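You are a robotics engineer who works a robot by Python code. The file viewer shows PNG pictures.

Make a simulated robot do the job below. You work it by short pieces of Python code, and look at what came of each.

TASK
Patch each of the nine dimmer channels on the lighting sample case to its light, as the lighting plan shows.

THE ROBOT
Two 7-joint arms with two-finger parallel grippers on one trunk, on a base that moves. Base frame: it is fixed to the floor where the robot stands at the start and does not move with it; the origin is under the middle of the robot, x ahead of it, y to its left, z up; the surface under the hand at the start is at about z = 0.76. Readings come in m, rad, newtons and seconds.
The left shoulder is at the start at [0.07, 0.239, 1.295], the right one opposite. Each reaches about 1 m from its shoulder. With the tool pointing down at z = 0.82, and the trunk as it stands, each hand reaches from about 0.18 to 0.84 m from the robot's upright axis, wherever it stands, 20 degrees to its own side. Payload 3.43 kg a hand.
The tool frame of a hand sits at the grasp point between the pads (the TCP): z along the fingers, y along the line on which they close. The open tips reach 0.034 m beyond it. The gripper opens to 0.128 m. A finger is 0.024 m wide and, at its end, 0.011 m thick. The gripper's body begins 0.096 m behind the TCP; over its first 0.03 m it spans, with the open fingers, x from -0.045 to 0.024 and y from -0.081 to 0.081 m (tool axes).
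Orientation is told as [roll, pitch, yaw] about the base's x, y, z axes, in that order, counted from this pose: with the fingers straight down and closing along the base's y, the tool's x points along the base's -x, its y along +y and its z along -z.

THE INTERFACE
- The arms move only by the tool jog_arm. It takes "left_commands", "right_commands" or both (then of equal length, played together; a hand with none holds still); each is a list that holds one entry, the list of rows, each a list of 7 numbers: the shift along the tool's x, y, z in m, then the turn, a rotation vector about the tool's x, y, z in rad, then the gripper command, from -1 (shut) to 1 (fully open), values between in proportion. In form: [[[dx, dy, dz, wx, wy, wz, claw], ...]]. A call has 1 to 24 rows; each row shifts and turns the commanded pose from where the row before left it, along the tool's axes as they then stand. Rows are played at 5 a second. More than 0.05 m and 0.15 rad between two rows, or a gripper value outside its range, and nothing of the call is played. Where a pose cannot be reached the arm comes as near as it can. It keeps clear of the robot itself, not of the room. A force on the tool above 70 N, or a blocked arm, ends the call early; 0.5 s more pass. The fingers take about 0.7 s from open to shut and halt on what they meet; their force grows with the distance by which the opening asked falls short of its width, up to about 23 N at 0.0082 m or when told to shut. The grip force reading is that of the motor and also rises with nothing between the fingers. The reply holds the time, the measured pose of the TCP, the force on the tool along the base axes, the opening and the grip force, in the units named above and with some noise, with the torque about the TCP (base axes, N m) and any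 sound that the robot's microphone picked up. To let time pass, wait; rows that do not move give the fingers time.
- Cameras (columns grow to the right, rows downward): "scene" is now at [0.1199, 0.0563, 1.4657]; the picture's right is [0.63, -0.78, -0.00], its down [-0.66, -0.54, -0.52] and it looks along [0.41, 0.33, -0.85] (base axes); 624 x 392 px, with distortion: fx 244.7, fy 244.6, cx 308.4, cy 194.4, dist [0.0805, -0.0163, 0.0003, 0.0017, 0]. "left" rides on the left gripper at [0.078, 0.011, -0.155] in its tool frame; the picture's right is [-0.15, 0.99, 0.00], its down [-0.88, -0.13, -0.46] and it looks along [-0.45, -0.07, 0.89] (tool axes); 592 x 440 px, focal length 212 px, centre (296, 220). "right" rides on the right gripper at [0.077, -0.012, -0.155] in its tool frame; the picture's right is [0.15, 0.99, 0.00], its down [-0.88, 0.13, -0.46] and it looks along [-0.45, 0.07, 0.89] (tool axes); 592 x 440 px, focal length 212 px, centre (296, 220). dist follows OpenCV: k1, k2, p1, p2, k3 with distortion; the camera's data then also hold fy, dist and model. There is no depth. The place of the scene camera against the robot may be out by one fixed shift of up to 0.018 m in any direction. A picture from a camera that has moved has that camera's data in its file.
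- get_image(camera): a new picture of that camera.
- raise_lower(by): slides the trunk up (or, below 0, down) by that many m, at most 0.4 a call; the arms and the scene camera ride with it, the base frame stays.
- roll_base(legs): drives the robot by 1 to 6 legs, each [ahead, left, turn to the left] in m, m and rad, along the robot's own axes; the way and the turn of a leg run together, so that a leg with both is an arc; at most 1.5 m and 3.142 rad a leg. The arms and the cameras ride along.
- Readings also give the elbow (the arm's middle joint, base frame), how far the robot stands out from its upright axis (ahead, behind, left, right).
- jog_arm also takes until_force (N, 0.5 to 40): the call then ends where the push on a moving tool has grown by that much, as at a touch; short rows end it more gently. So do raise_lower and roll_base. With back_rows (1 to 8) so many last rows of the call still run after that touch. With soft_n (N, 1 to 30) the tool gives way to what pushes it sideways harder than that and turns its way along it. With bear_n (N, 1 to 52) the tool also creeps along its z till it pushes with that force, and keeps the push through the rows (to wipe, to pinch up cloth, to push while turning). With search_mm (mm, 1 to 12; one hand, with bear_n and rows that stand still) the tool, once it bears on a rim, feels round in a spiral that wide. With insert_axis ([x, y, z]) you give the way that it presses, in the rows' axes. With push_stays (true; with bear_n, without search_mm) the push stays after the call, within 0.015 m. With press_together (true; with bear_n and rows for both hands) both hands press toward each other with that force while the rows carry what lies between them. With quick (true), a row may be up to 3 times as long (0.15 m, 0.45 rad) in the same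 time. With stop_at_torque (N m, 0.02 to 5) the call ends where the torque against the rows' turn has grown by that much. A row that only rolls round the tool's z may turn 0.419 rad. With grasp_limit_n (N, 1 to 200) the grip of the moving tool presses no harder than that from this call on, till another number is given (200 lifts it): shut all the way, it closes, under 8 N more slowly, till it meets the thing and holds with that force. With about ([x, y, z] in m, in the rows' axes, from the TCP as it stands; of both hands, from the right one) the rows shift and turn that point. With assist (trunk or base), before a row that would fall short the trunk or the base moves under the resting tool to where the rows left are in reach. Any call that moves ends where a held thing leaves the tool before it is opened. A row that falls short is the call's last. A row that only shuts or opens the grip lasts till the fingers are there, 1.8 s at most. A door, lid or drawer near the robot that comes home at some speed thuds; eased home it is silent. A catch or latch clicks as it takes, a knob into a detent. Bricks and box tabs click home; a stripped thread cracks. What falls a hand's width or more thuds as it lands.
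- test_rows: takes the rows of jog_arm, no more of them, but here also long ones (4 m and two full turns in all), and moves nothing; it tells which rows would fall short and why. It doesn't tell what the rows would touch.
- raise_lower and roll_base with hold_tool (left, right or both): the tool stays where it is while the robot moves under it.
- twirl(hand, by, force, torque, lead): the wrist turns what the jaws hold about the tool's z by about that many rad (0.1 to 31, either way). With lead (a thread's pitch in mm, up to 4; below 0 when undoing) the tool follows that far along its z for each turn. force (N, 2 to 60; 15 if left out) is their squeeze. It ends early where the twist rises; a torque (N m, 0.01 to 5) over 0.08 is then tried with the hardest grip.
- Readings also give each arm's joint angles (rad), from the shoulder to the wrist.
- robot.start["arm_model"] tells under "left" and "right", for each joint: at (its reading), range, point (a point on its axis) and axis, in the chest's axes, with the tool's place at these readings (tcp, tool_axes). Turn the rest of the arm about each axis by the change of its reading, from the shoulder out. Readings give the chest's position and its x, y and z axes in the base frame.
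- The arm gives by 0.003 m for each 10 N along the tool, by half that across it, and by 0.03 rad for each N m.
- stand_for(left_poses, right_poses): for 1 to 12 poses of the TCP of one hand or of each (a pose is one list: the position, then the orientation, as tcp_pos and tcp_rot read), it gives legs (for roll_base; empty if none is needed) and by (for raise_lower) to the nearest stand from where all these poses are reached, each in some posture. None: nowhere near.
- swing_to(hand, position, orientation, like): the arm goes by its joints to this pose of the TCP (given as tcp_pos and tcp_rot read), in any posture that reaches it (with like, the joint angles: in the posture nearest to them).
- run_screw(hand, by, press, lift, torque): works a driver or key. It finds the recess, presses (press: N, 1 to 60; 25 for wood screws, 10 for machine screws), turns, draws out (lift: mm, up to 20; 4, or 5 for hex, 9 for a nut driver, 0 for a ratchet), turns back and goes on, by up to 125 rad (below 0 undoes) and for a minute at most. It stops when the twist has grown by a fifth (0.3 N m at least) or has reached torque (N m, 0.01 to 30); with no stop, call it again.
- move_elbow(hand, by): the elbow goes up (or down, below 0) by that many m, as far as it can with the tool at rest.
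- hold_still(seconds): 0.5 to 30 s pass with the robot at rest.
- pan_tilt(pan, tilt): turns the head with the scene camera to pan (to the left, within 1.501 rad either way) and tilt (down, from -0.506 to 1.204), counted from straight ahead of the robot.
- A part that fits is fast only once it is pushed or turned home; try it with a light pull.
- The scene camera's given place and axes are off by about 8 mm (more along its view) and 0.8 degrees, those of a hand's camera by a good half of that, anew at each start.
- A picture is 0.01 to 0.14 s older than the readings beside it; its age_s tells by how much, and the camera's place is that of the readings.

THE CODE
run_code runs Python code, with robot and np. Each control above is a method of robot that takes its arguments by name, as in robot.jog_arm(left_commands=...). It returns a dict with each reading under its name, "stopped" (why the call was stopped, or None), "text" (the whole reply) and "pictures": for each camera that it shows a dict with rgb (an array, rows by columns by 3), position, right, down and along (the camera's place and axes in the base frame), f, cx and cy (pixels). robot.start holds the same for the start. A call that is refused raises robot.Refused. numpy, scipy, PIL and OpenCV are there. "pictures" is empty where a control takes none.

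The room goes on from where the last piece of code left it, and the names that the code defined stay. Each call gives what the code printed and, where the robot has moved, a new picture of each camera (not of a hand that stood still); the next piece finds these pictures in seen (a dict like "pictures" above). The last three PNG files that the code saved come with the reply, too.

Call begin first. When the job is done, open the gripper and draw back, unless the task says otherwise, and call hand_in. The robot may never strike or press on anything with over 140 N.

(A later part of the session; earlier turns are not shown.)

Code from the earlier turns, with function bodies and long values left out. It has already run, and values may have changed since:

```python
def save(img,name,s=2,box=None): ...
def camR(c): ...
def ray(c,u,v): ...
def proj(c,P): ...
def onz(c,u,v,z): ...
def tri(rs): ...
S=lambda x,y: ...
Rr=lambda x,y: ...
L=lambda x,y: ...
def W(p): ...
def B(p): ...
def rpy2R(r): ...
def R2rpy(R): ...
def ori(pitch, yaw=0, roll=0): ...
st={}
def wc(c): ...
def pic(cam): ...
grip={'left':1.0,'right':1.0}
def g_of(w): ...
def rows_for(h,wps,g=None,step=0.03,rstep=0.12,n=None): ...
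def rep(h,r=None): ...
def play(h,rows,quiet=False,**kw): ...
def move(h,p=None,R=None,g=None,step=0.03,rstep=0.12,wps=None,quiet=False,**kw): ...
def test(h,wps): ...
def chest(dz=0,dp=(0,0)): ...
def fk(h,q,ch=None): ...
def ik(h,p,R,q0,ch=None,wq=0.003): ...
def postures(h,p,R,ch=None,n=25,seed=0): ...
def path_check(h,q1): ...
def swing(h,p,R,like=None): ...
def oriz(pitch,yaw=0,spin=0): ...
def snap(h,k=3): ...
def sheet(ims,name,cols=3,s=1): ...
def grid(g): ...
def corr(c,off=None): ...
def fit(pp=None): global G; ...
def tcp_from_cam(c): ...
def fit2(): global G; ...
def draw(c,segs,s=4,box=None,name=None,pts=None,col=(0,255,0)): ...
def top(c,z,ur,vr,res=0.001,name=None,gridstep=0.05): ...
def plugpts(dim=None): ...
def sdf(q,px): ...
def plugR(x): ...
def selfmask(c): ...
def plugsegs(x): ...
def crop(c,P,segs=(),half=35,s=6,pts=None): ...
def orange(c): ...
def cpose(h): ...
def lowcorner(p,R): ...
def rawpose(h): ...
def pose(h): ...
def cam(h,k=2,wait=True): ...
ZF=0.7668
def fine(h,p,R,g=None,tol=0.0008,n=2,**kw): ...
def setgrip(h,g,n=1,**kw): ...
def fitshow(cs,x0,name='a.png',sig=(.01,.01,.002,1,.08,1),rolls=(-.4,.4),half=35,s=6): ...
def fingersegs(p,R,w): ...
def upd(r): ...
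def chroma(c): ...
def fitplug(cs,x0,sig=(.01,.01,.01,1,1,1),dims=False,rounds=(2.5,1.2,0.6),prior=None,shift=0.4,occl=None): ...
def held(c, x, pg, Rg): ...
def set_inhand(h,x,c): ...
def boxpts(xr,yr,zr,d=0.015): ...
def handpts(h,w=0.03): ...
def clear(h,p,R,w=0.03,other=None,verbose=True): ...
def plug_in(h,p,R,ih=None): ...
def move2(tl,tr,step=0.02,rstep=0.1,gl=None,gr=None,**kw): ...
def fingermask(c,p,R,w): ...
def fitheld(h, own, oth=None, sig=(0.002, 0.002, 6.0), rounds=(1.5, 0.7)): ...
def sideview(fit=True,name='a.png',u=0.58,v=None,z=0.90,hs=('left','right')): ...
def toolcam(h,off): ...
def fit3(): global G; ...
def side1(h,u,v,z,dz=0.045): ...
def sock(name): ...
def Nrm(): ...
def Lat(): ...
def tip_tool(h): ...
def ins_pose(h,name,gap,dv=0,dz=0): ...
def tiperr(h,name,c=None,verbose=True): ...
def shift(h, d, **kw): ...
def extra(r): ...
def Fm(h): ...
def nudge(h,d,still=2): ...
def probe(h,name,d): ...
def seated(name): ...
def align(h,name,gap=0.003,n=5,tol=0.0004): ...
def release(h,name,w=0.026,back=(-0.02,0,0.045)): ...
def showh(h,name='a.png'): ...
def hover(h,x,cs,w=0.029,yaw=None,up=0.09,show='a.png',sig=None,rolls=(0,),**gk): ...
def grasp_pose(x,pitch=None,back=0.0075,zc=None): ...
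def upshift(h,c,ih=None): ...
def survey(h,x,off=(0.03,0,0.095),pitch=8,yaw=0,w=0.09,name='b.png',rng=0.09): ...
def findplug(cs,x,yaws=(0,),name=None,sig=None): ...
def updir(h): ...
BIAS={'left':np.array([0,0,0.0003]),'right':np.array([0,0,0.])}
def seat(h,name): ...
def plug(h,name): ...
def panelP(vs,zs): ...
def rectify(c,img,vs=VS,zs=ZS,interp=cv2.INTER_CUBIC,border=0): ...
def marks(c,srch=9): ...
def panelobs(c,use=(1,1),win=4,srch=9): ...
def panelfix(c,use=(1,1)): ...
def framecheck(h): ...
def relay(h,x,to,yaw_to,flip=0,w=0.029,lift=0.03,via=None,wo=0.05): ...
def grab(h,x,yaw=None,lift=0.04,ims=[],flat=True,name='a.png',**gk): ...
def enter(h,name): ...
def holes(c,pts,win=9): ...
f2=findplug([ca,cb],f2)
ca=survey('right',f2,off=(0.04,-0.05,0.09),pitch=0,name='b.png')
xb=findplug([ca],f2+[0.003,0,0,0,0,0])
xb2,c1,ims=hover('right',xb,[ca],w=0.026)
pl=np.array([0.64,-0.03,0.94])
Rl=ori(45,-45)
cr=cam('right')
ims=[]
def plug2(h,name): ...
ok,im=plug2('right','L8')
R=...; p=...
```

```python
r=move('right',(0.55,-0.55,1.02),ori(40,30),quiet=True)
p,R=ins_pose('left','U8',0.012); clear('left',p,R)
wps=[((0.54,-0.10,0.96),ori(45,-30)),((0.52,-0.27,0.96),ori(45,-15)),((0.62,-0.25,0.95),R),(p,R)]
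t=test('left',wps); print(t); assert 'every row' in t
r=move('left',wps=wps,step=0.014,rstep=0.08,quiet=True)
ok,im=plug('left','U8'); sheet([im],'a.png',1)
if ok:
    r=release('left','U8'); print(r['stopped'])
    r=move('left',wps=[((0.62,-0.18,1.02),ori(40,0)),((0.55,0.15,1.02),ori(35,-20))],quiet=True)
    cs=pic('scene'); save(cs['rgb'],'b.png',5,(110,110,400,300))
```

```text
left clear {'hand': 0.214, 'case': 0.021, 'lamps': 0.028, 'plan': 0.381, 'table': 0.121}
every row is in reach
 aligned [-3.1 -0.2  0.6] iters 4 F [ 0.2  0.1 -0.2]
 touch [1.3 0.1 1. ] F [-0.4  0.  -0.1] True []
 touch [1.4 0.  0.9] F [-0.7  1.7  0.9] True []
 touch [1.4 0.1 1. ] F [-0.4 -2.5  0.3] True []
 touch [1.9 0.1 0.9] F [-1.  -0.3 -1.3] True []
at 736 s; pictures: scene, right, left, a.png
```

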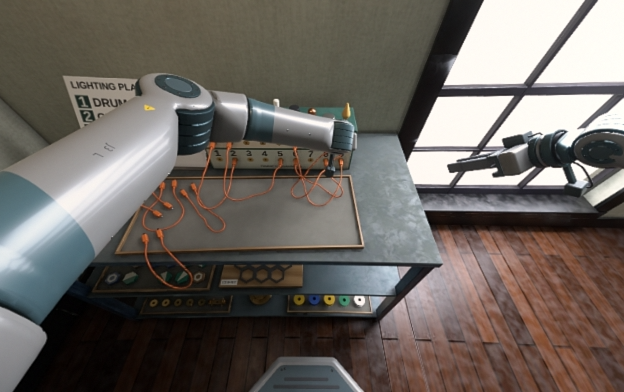

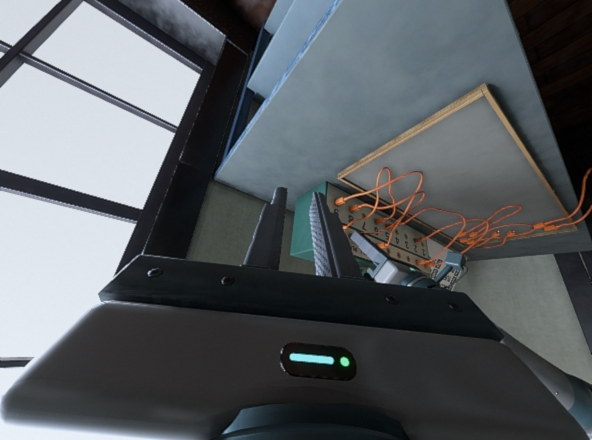

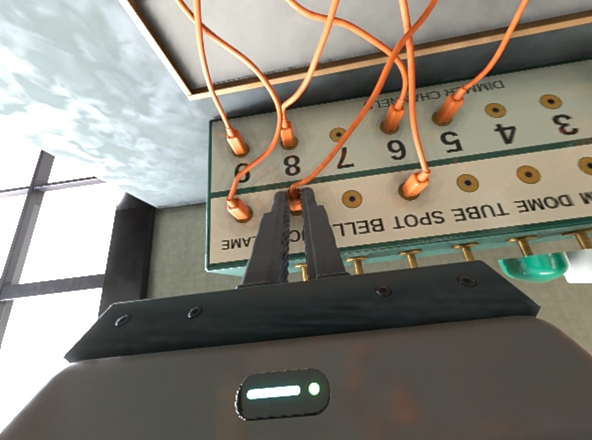

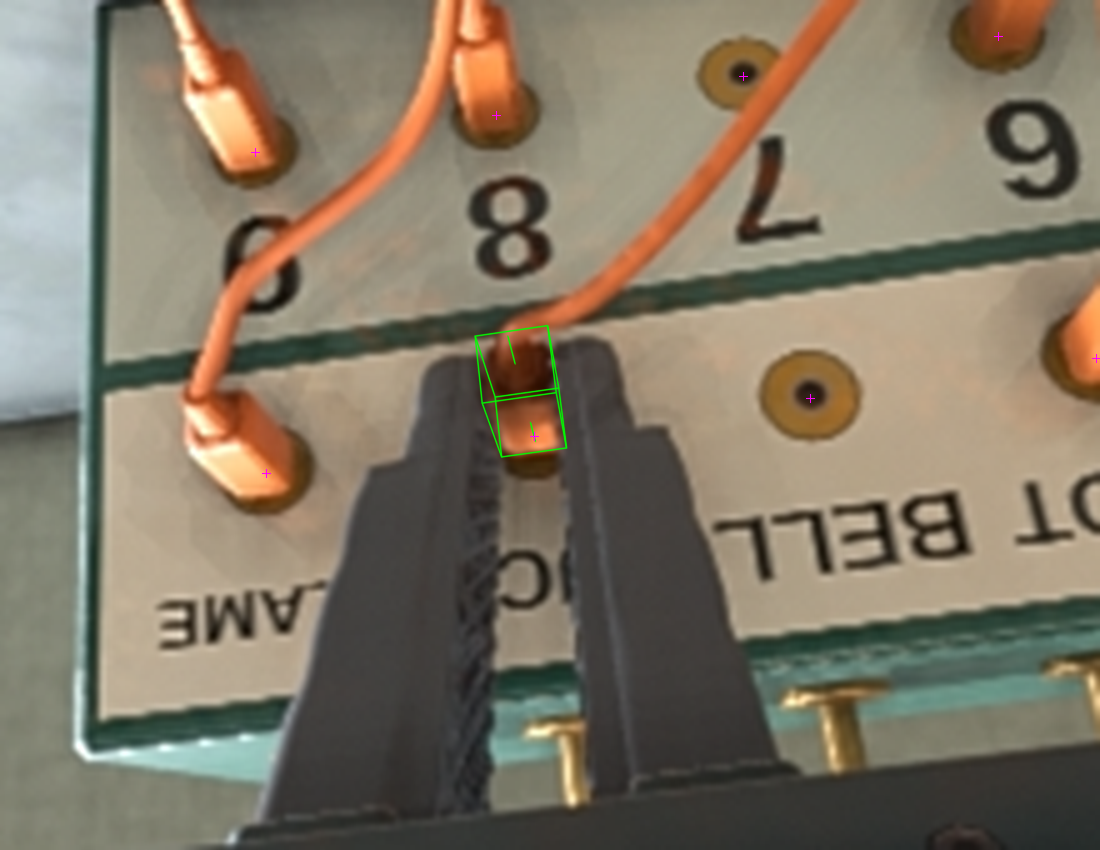

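```python
ok=seat('left','U8'); im=showh('left')
if ok:
    r=release('left','U8'); print(r['stopped'])
    r=move('left',wps=[((0.62,-0.18,1.02),ori(40,0)),((0.55,0.15,1.02),ori(35,-20))],quiet=True)
    cs=pic('scene'); save(cs['rgb'],'b.png',5,(110,110,400,300))
```

```text
pushed [7.3 0.1 0.8] [-13.7   2.3   0.8]
 depth/force: 1.9/-6 2.6/-9 5.7/-9 7.2/-9[heard: snap] 7.3/-14 7.1/-8 7.2/2 7.2/6 7.2/2
 snap True held True tip [7.2 0.  0.9] [2.5 1.3 0.7]
None
at 751 s; pictures: scene, left, a.png, b.png
```

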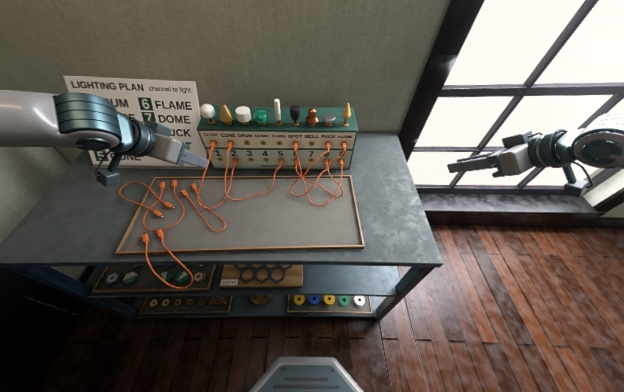

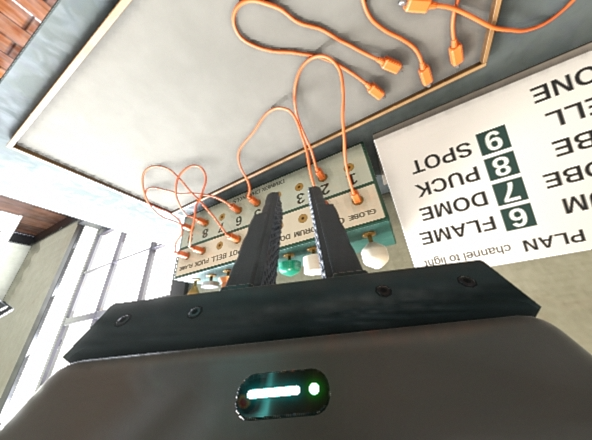

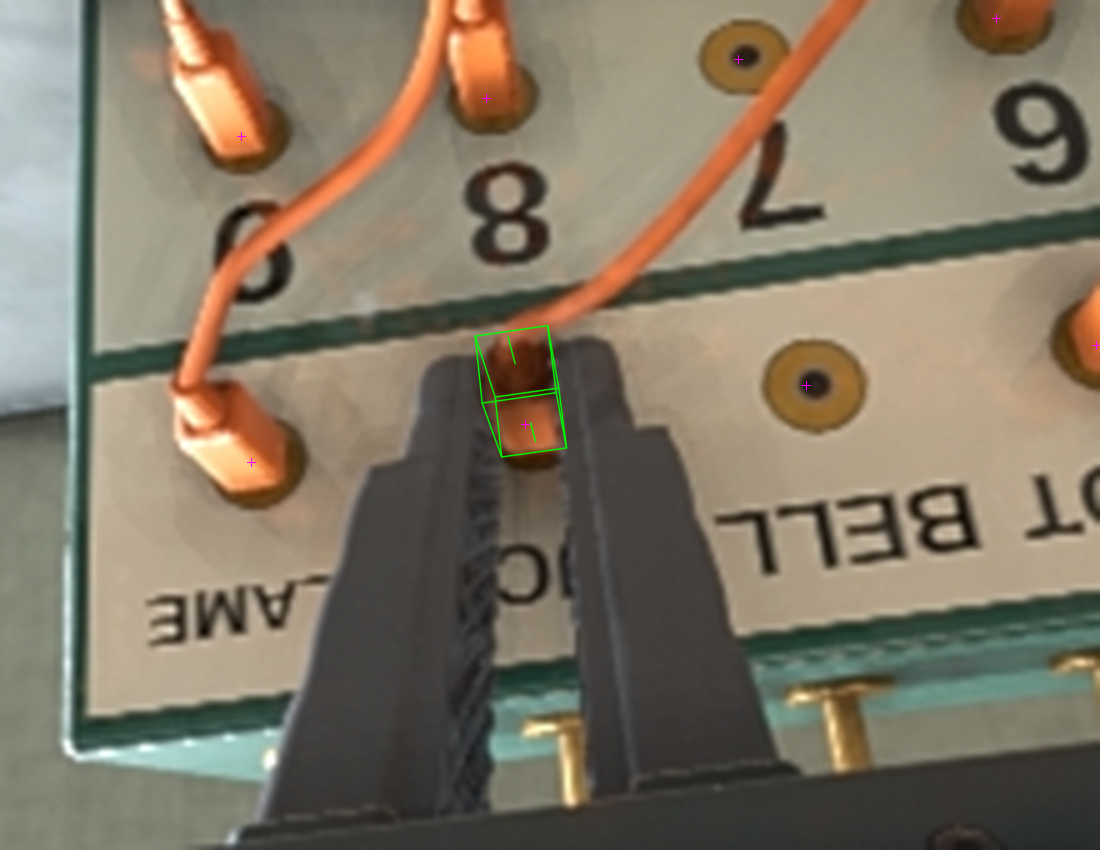

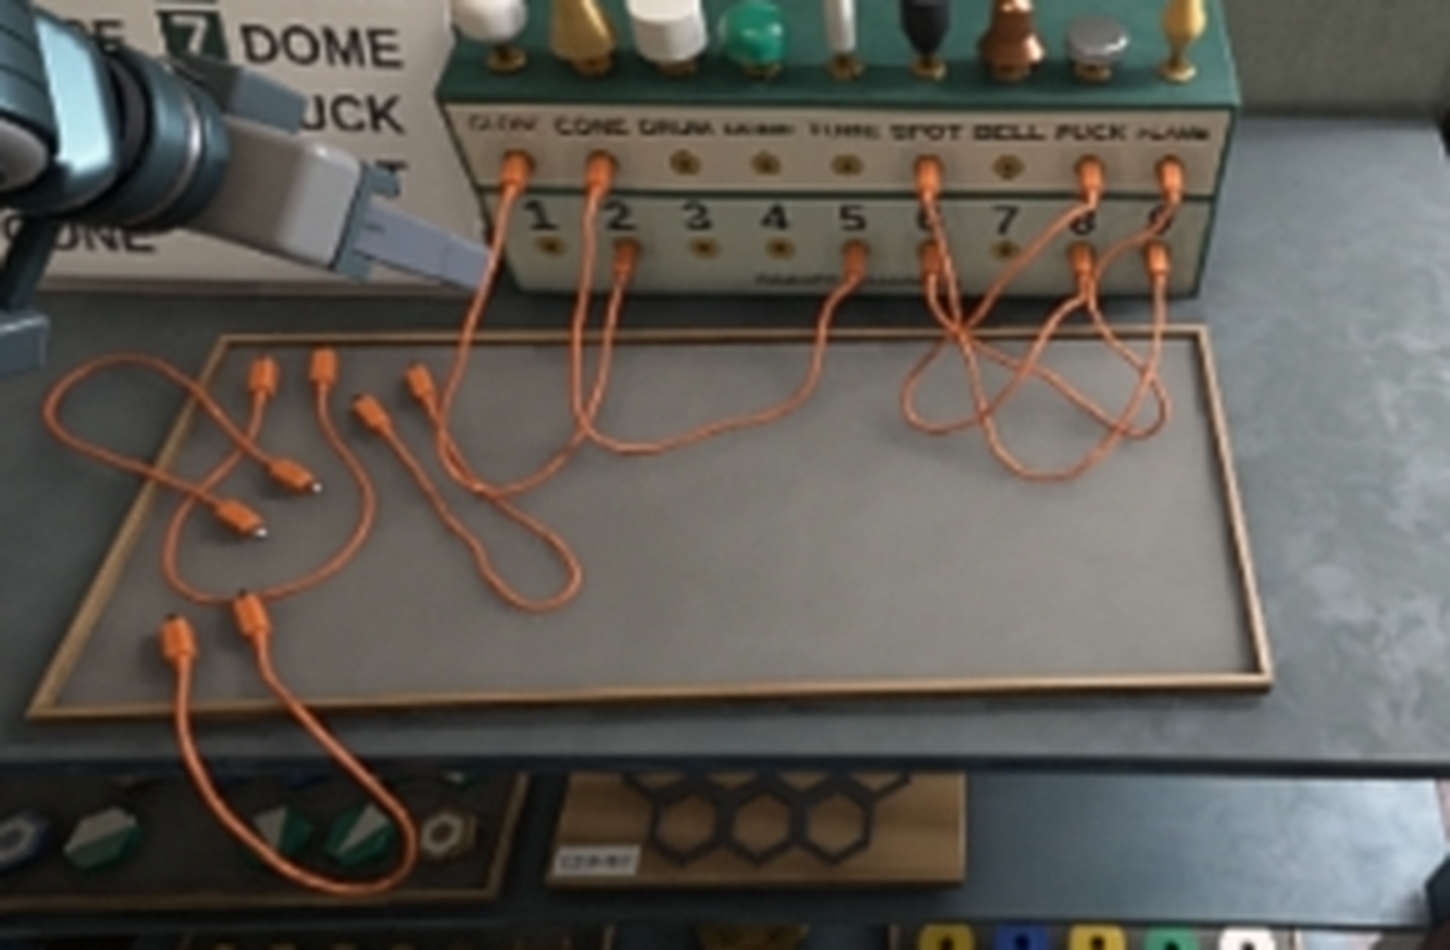

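```python
def enter(h,name):
    for k in range(4):
        r=shift(h,(0.011,0,0),step=0.001,until_force=5)
        e,c=tiperr(h,name,verbose=False); F=Fm(h); lat=np.hypot(F[1],F[2]); print(' touch',(e*1000).round(1),'F',F,bool(r['stopped']),[l for l in extra(r) if 'heard' in l])
        if e[0]>0.003 or (e[0]>0.001 and lat<1.5): return True
        d=BIAS[h]-e; d[0]=0
        if lat>1.2: d[1:]=0.001*F[1:]/lat
        if np.abs(d).max()<0.0004: return False
        nudge(h,d,1)
    return False
r=move('right',(0.55,-0.40,1.02),ori(40,15),quiet=True)
r=upd(robot.roll_base(legs=[[0,0.17,0]])); print(r['stopped'],st['robot x, y, heading'],W(st['chest position']))
r=move('left',(0.64,0.33,0.90),ori(5,0),g=1,quiet=True); ca=cam('left')
r=move('left',(0.45,0.28,0.90),ori(0,0),quiet=True); cb=cam('left')
r=move('left',(0.42,0.20,0.88),ori(15,-90),quiet=True); cc_=cam('left')
im=top(ca,0.772,(0.44,0.74),(0.1,0.55),0.0004,'a.png',gridstep=.02)
sheet([top(c,0.772,(0.26,0.54),(0.1,0.42),0.0004,None,gridstep=.02) for c in(cb,cc_)],'b.png',2)
```

```text
None [-0.0661, -0.015, 0.397] [-0.0608  0.0157  1.2996]
at 764 s; pictures: scene, right, left, a.png, b.png
```

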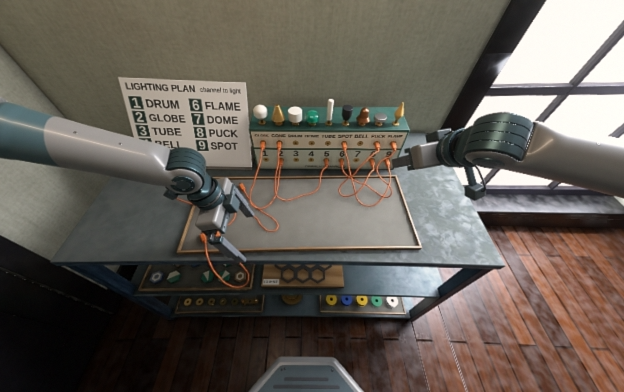

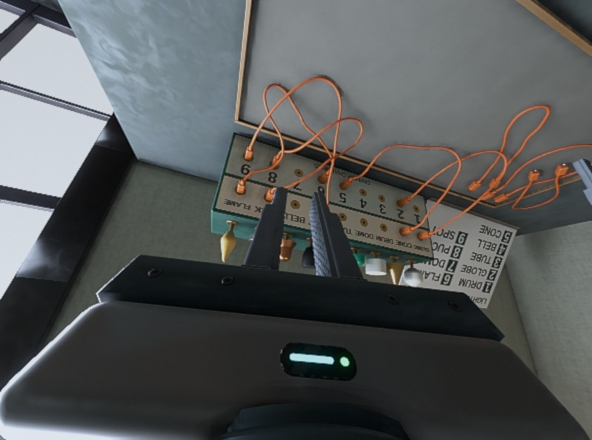

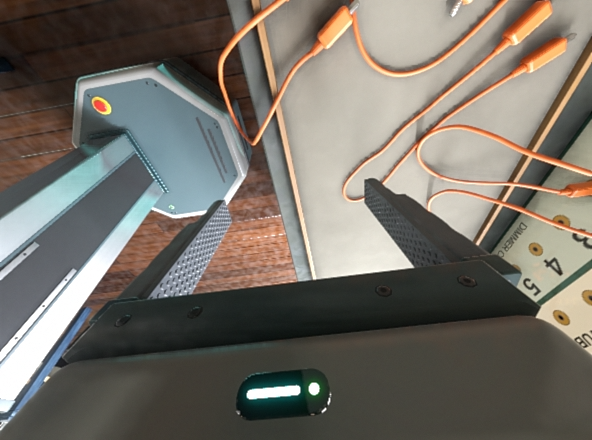

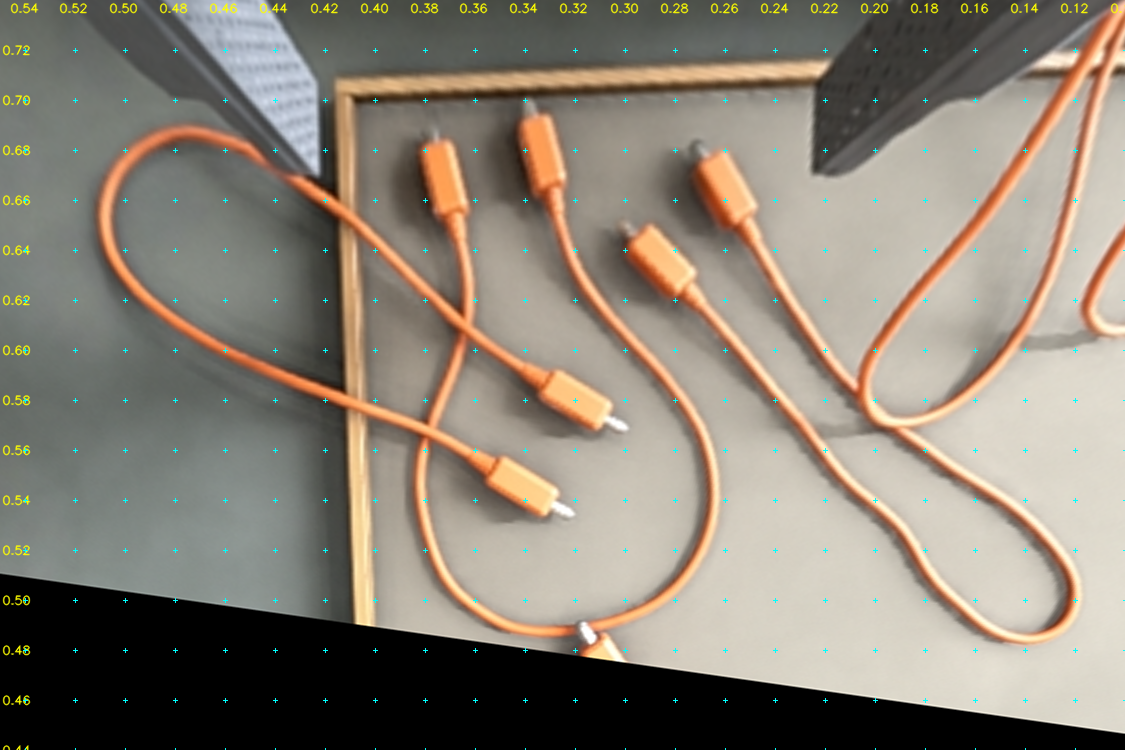

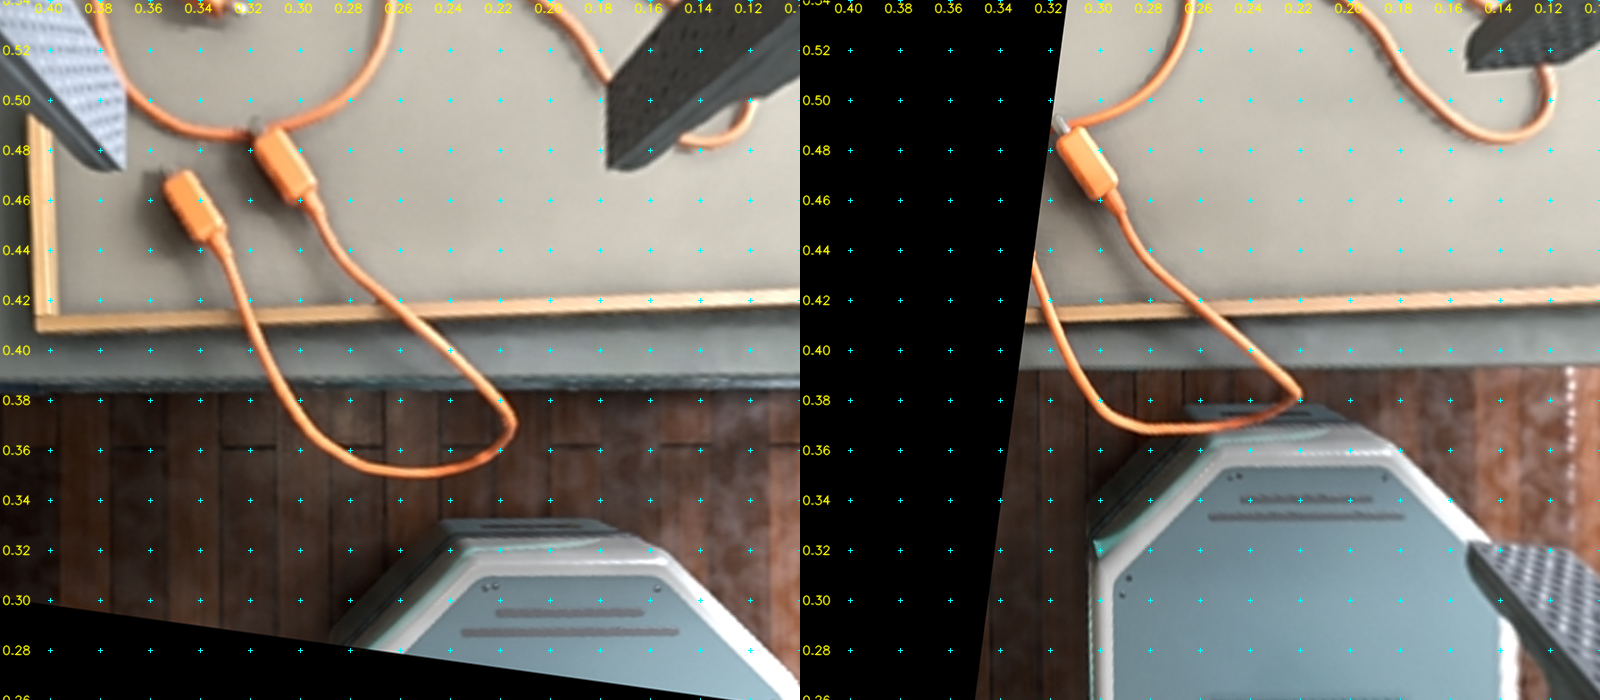

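```python
def pinch(h,xy,yaw,w=0.02,zt=None,name='a.png'):
    R=ori(0,yaw); z=(ZF if zt is None else zt)+0.034; p=np.array([xy[0],xy[1],z]); k=clear(h,p,R,w); assert min(k['hand'],k['case'],k['plan'])>0.02
    t=test(h,[(p+[0,0,.08],R),(p,R)]); assert 'every row' in t,t
    move(h,wps=[(p+[0,0,.08],R),(p+[0,0,.02],R)],g=g_of(w),quiet=True); fine(h,p+[0,0,.015],R); c1=cam(h)
    r=move(h,p+[0,0,.004],R,step=0.004,until_force=3,quiet=True)
    if r['stopped']: print('STOPPED HIGH',pose(h)[0]-p); return False
    r=move(h,p+[0,0,-.001],R,step=0.001,until_force=3,quiet=True); print('down',bool(r['stopped']),pose(h)[0]-p)
    if r['stopped']: play(h,[[0,0,-.0007,0,0,0,grip[h]]])
    c2=cam(h); setgrip(h,-1); setgrip(h,-1,1); c3=cam(h); print('width',st[h+'_gripper_width'],W(st[h+'_contact_force']))
    P=p-[0,0,.032]; sheet([crop(c,P,[],35,6,[P]) for c in(c1,c2,c3)],name,3); return 0.0015<st[h+'_gripper_width']<0.006
r=move('left',(0.50,0.42,1.02),ori(25,-30),quiet=True)
r=move('right',(0.52,-0.05,1.0),ori(10,-20),quiet=True)
ok=pinch('right',(0.4885,0.127),-48)
if ok:
    R=ori(0,-48)
    r=move('right',wps=[((0.47,0.11,0.83),R),((0.40,0.03,0.85),R),((0.43,0.02,0.96),R),((0.48,0.0,1.09),R)],step=0.012)
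    upd(robot.hold_still(seconds=1.5)); cs=pic('scene'); save(cs['rgb'],'b.png',5,(150,110,430,300))
```

```text
right clear {'hand': 0.145, 'case': 0.189, 'lamps': 0.196, 'plan': 0.197, 'table': 0.0}
down False [-0.0003 -0.0007  0.0003]
width 0.0033 [1.069  0.7465 2.6   ]
right pos [ 0.4829 -0.0004  1.089 ] z [-0.0032 -0.0027 -1.    ] y [ 0.7425  0.6699 -0.0042] F [ 0.  -0.2 -0.2] w 0.0032 gf 23.2 elbow [ 0.421 -0.329  1.272]
at 789 s; pictures: scene, right, left, a.png, b.png
```

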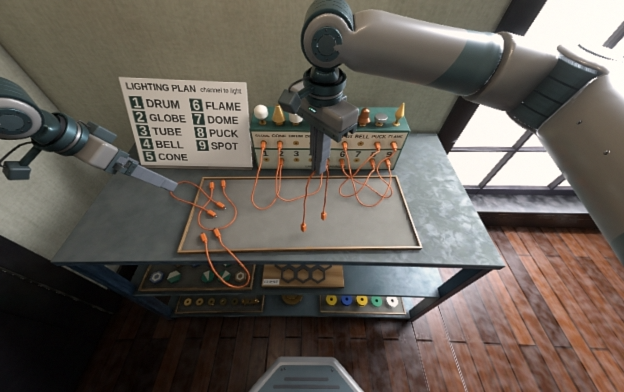

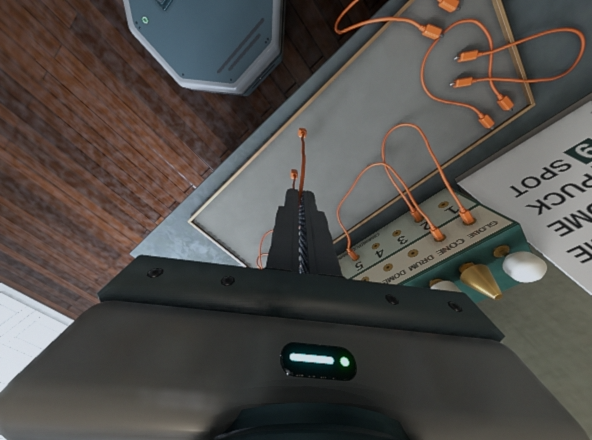

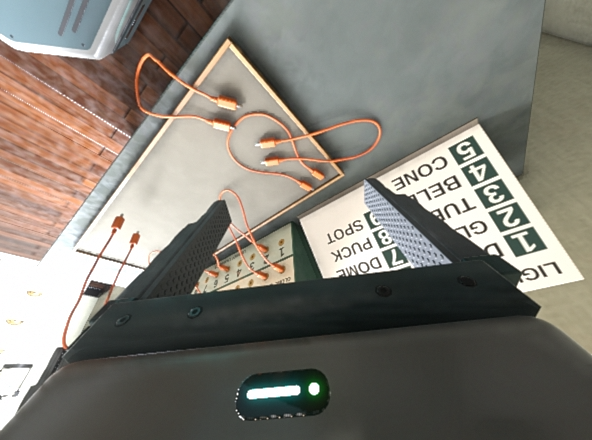

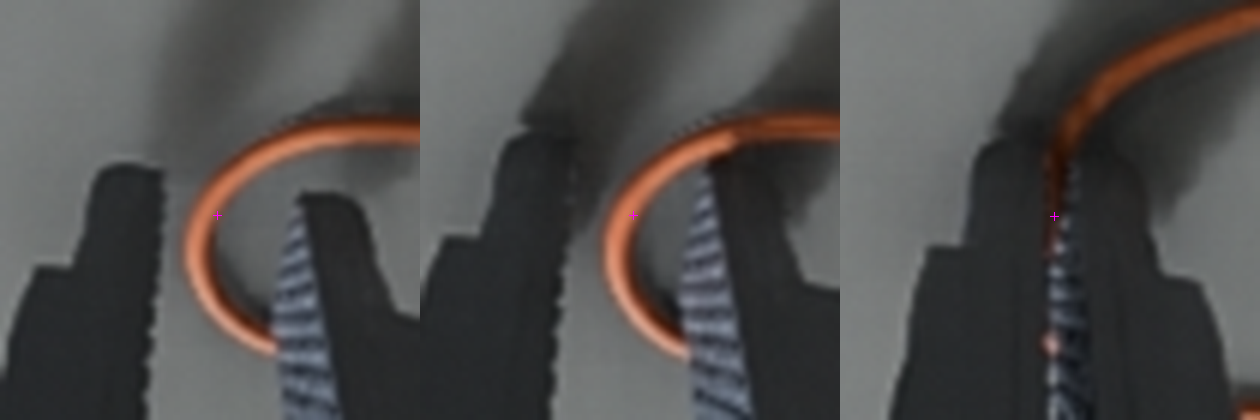

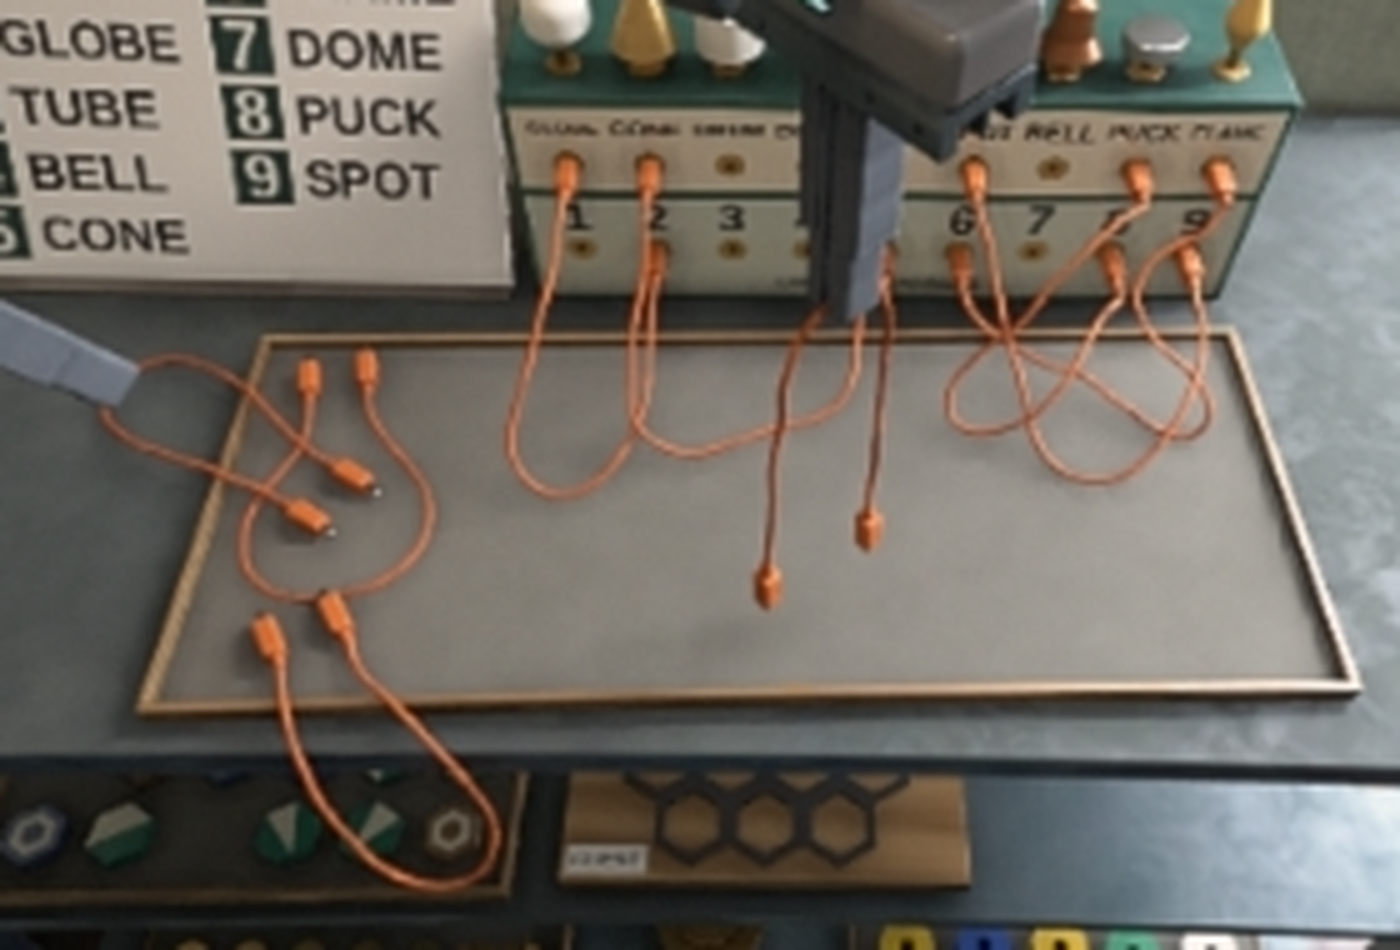

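```python
def lay(h,xy,heading,flip=-90,L=0.25):
    a=np.radians(heading); d=np.array([np.cos(a),np.sin(a),0]); R=ori(0,heading+flip); S=np.array([xy[0],xy[1],0])+0.035*d
    prof=[(0,L+0.035),(0.02,L+0.005),(0.085,L-0.025),(0.145,L-0.07),(0.195,L-0.13),(0.22,L-0.19),(0.23,0.022)]
    wps=[(S-s*d+[0,0,0.768+z+0.034],R) for s,z in prof]
    t=test(h,wps); assert 'every row' in t,t
    move(h,*wps[0],step=0.01,rstep=0.06,quiet=True); upd(robot.hold_still(seconds=2))
    move(h,wps=wps[1:],step=0.012,quiet=True)
    setgrip(h,g_of(0.03)); setgrip(h,g_of(0.03),1); move(h,wps[-1][0]+[0,0,.07],R,step=0.012,quiet=True)
lay('right',(0.555,-0.04),15)
ca=survey('right',[0.555,-0.04],off=(0.05,0.0,0.10),pitch=3,name='b.png',rng=0.12)
```

```text
at 807 s; pictures: scene, right, b.png
```

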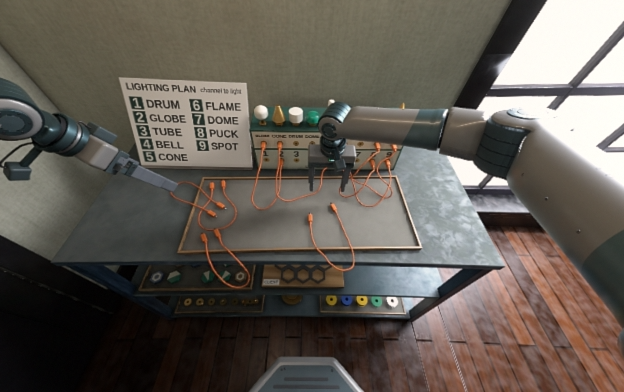

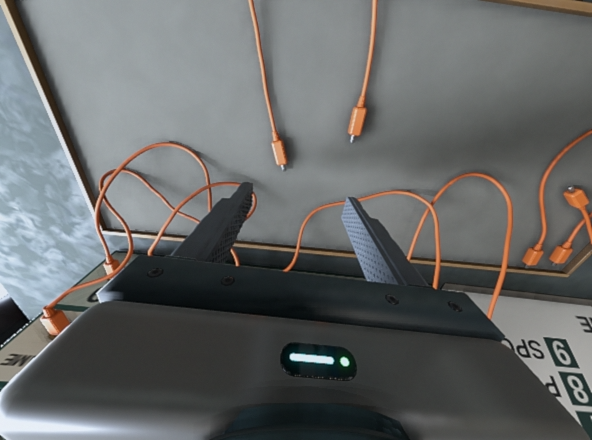

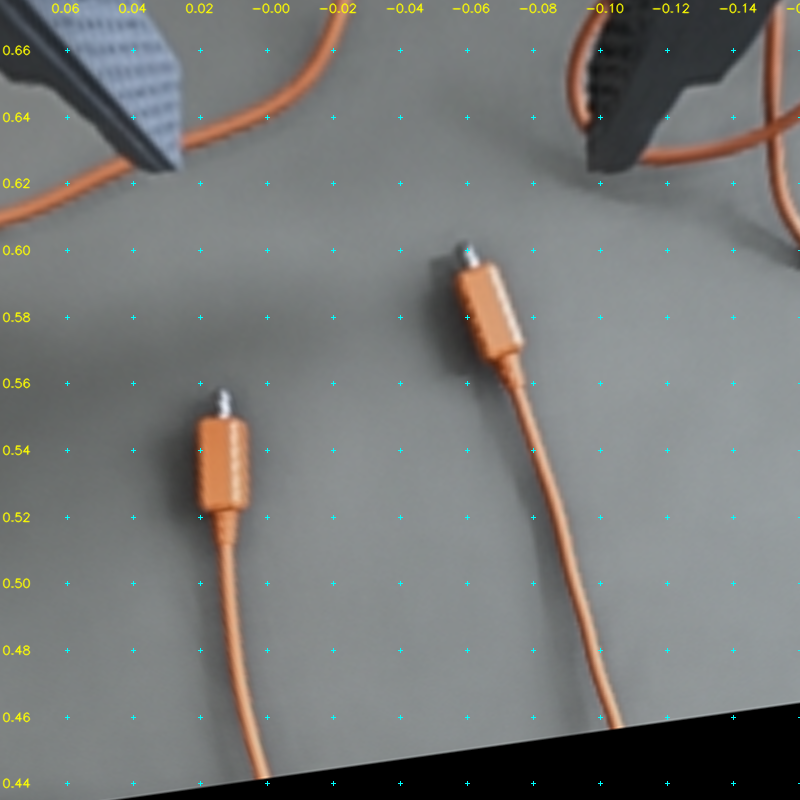

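```python
xa=findplug([ca],[0.536,0.013,0,0]); xb=findplug([ca],[0.581,-0.067,0,np.radians(19)])
r=move('right',(0.58,-0.25,0.98),ori(25,15),quiet=True)
r=move('left',(0.52,0.15,0.98),ori(40,-10),quiet=True)
xa2,c1,ims=hover('left',xa,[ca]); print(xa2[:3]-xa[:3]); assert np.linalg.norm(xa2[:2]-xa[:2])<0.003
c4=grab('left',xa2,ims=ims,name='a.png')
r=move('left',(0.55,0.11,0.87),ori(45,-45),step=0.012,rstep=0.08)
ca=survey('right',xb,off=(0.04,-0.04,0.095),pitch=3,name='b.png')
```

```text
found [0.5353 0.0134 0.7748] [ 1.4 -0.2 -6.9] 0.136
found [ 0.5806 -0.0662  0.7745] [20.7 -0.1  0. ] 0.101
left clear {'hand': 0.16, 'case': 0.223, 'lamps': 0.257, 'plan': 0.288, 'table': 0.001}
plug [0.5346 0.0145 0.7736] deg [ 1.6 -0.5  0.4] err 0.152
[-0.0007  0.0011 -0.0011]
at grasp [ 0.0018 -0.0003 -0.0005]
inhand left [0.0035 0.     0.0332] 45.47921648171962
width 0.0119 upshift -0.0
left pos [0.5513 0.1116 0.8704] z [ 0.4989 -0.5023 -0.7063] y [ 0.7067  0.7075 -0.0041] F [-0.3  0.6 -0.5] w 0.0119 gf 22.9 elbow [0.355 0.491 1.241]
at 827 s; pictures: scene, right, left, a.png, b.png
```

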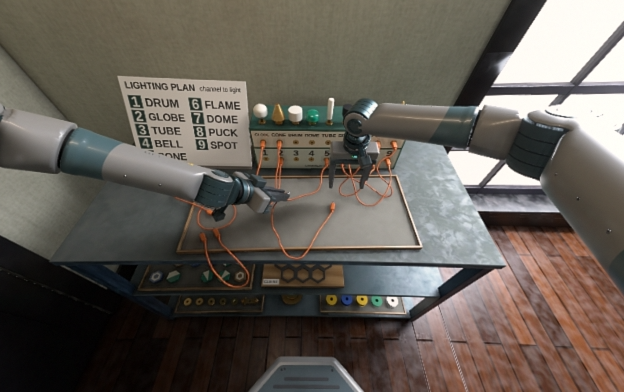

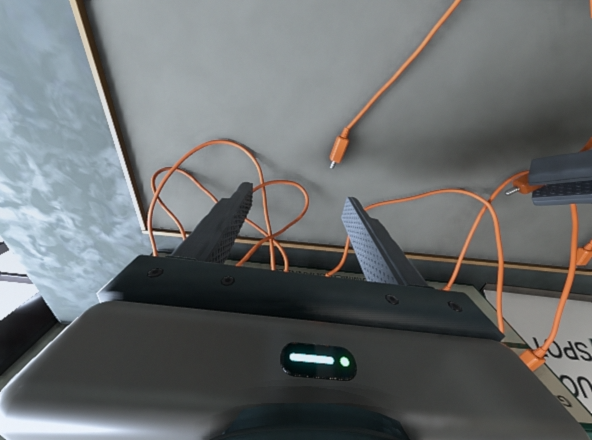

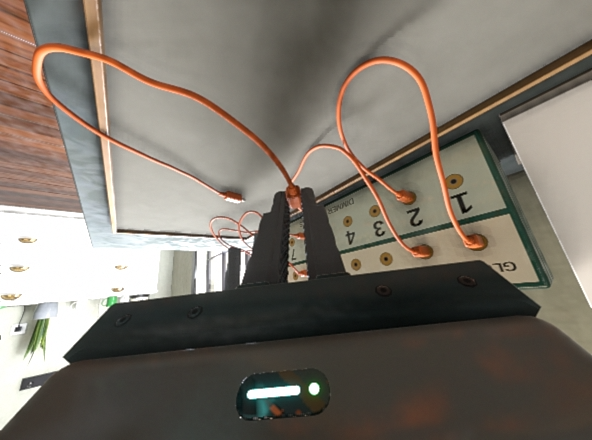

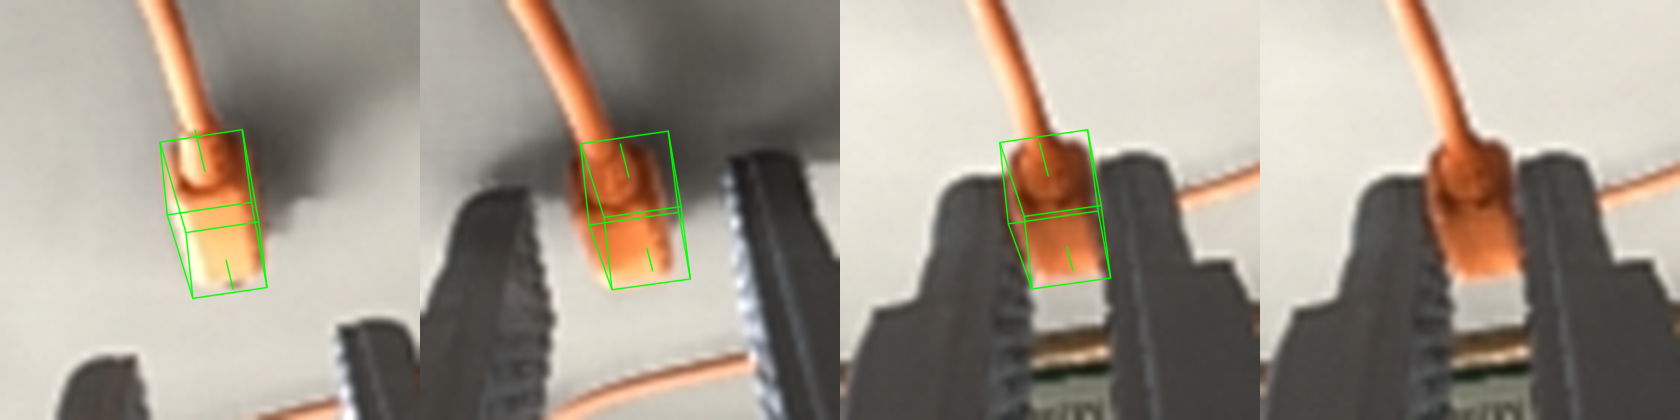

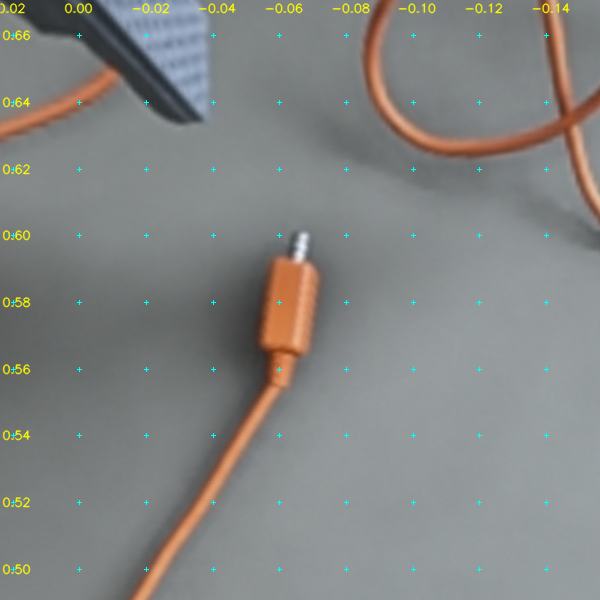

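```python
xb=findplug([ca],[0.579,-0.063,0,np.radians(-8)])
xb2,c1,ims=hover('right',xb,[ca]); assert np.linalg.norm(xb2[:2]-xb[:2])<0.004
c4=grab('right',xb2,ims=ims,name='b.png')
p,R=ins_pose('right','L7',0.005); pl=np.array([0.63,0.035,0.95]); Rl=ori(45,-45)
clear('right',p,R,other=(pl,Rl)); clear('right',p+[0,0,.1],R,other=(pl,Rl))
r=move2(((0.55,0.09,0.94),Rl),((0.57,-0.11,0.93),ori(45,0)),step=0.012)
r=move2((pl,Rl),(p+[-0.02,0,0.10],R),step=0.012)
cr=cam('right')
im=draw(cr,[[sock('L7'),sock('L7')-0.04*Nrm()]],3,(100,0,500,300),'a.png')
```

```text
found [ 0.5777 -0.0627  0.7748] [-9.7 -0.1 -2.9] 0.149
right clear {'hand': 0.062, 'case': 0.177, 'lamps': 0.217, 'plan': 0.304, 'table': 0.001}
plug [ 0.5776 -0.0635  0.7745] deg [-9.2 -0.8 -1.3] err 0.154
at grasp [-0.001  -0.0004  0.0014]
inhand right [0.0023 0.     0.0365] 44.86357524429313
width 0.0121 upshift 3.0
right clear {'hand': 0.082, 'case': 0.016, 'lamps': 0.068, 'plan': 0.324, 'table': 0.042}
right clear {'hand': 0.1, 'case': 0.016, 'lamps': 0.023, 'plan': 0.324, 'table': 0.142}
at 841 s; pictures: scene, right, left, b.png, a.png
```

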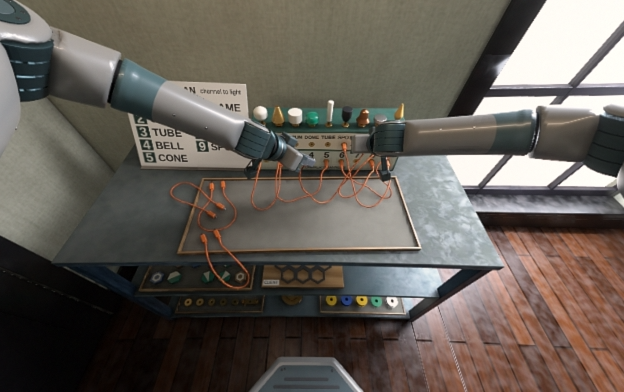

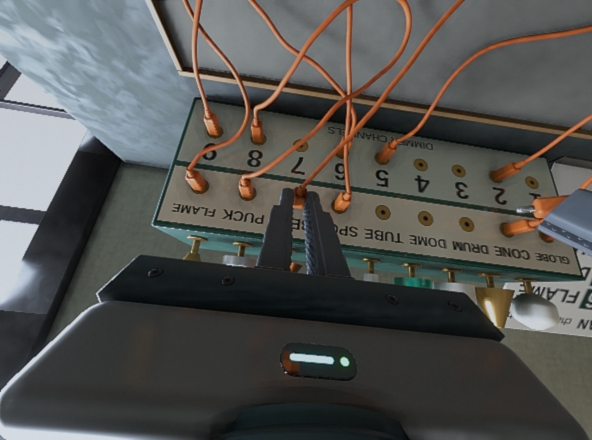

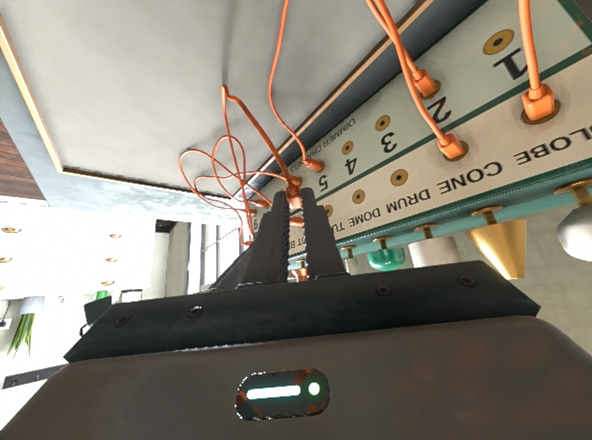

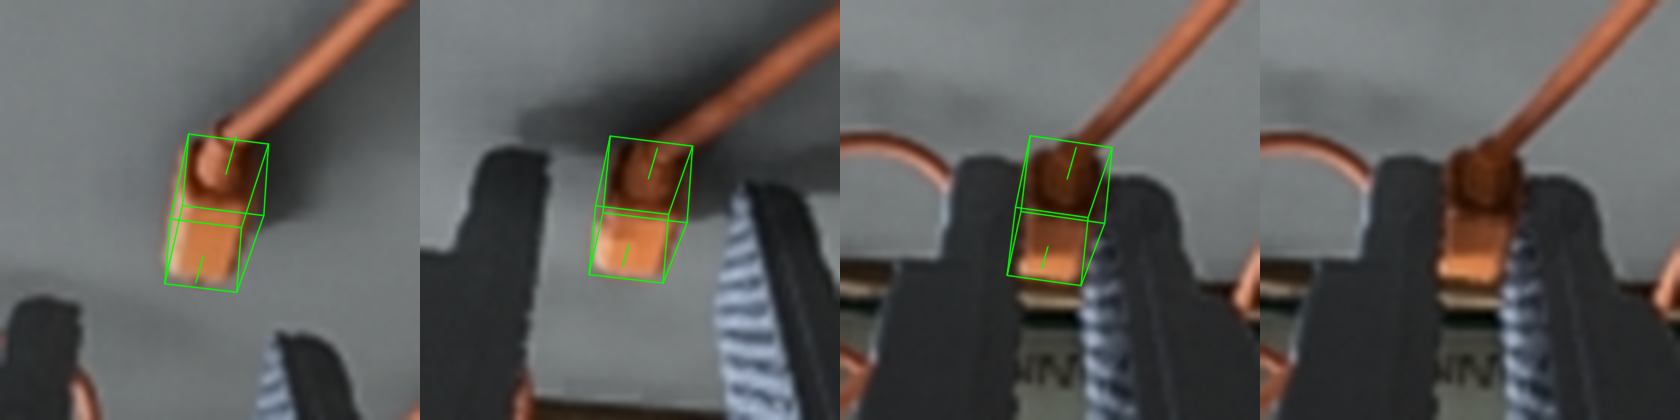

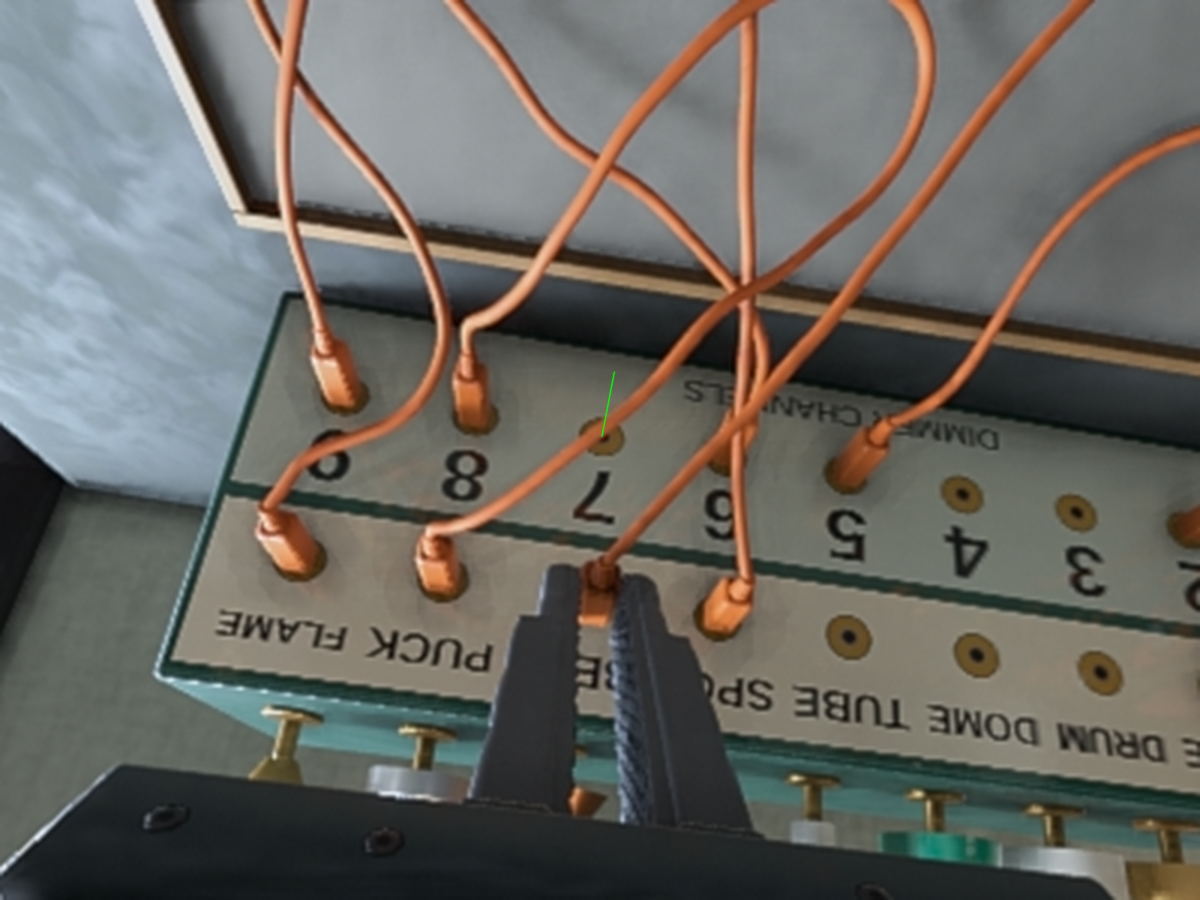

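```python
def descend(h,name,dv=0,gap=0.005,top=0.10):
    p,R=ins_pose(h,name,gap,dv=dv)
    r=move(h,p+[0,0,top],R,step=0.01,quiet=True); fine(h,p+[0,0,top],R); e,c=tiperr(h,name)
    ims=[]
    for dz in(0.05,0.025,0.0):
        r=move(h,p+[0,0,dz],R,step=0.005,until_force=4,quiet=True)
        e,c=tiperr(h,name); ims.append(c['rgb'][60:300,160:460])
        if r['stopped']: print(r['stopped']); break
    sheet(ims,'a.png',3,2); return not r['stopped']
ok=descend('right','L7')
```

```text
right L7 tip mm (in,left,up) [ -3.5  -0.3 100.2] by arm [ -3.3   0.1 100.2] n 25 ang [ 0.2 -0.  -0. ] F [ 0.3  0.2 -0.4]
right L7 tip mm (in,left,up) [-4.9 -1.2 49.1] by arm [-5.6 -1.1 50.2] n 17 ang [ 0.2 -0.1 -0. ] F [0.3 0.4 0.2]
right L7 tip mm (in,left,up) [-4.   0.3 23.5] by arm [-3.8 -0.4 23.6] n 16 ang [-0.2  0.   0.3] F [-0.3  0.2 -0.2]
right L7 tip mm (in,left,up) [-5.7 -0.6  1.1] by arm [-5.6  0.3  1. ] n 12 ang [-0.2  0.1 -0.3] F [-0.4  0.8  0.4]
at 852 s; pictures: scene, right, a.png
```

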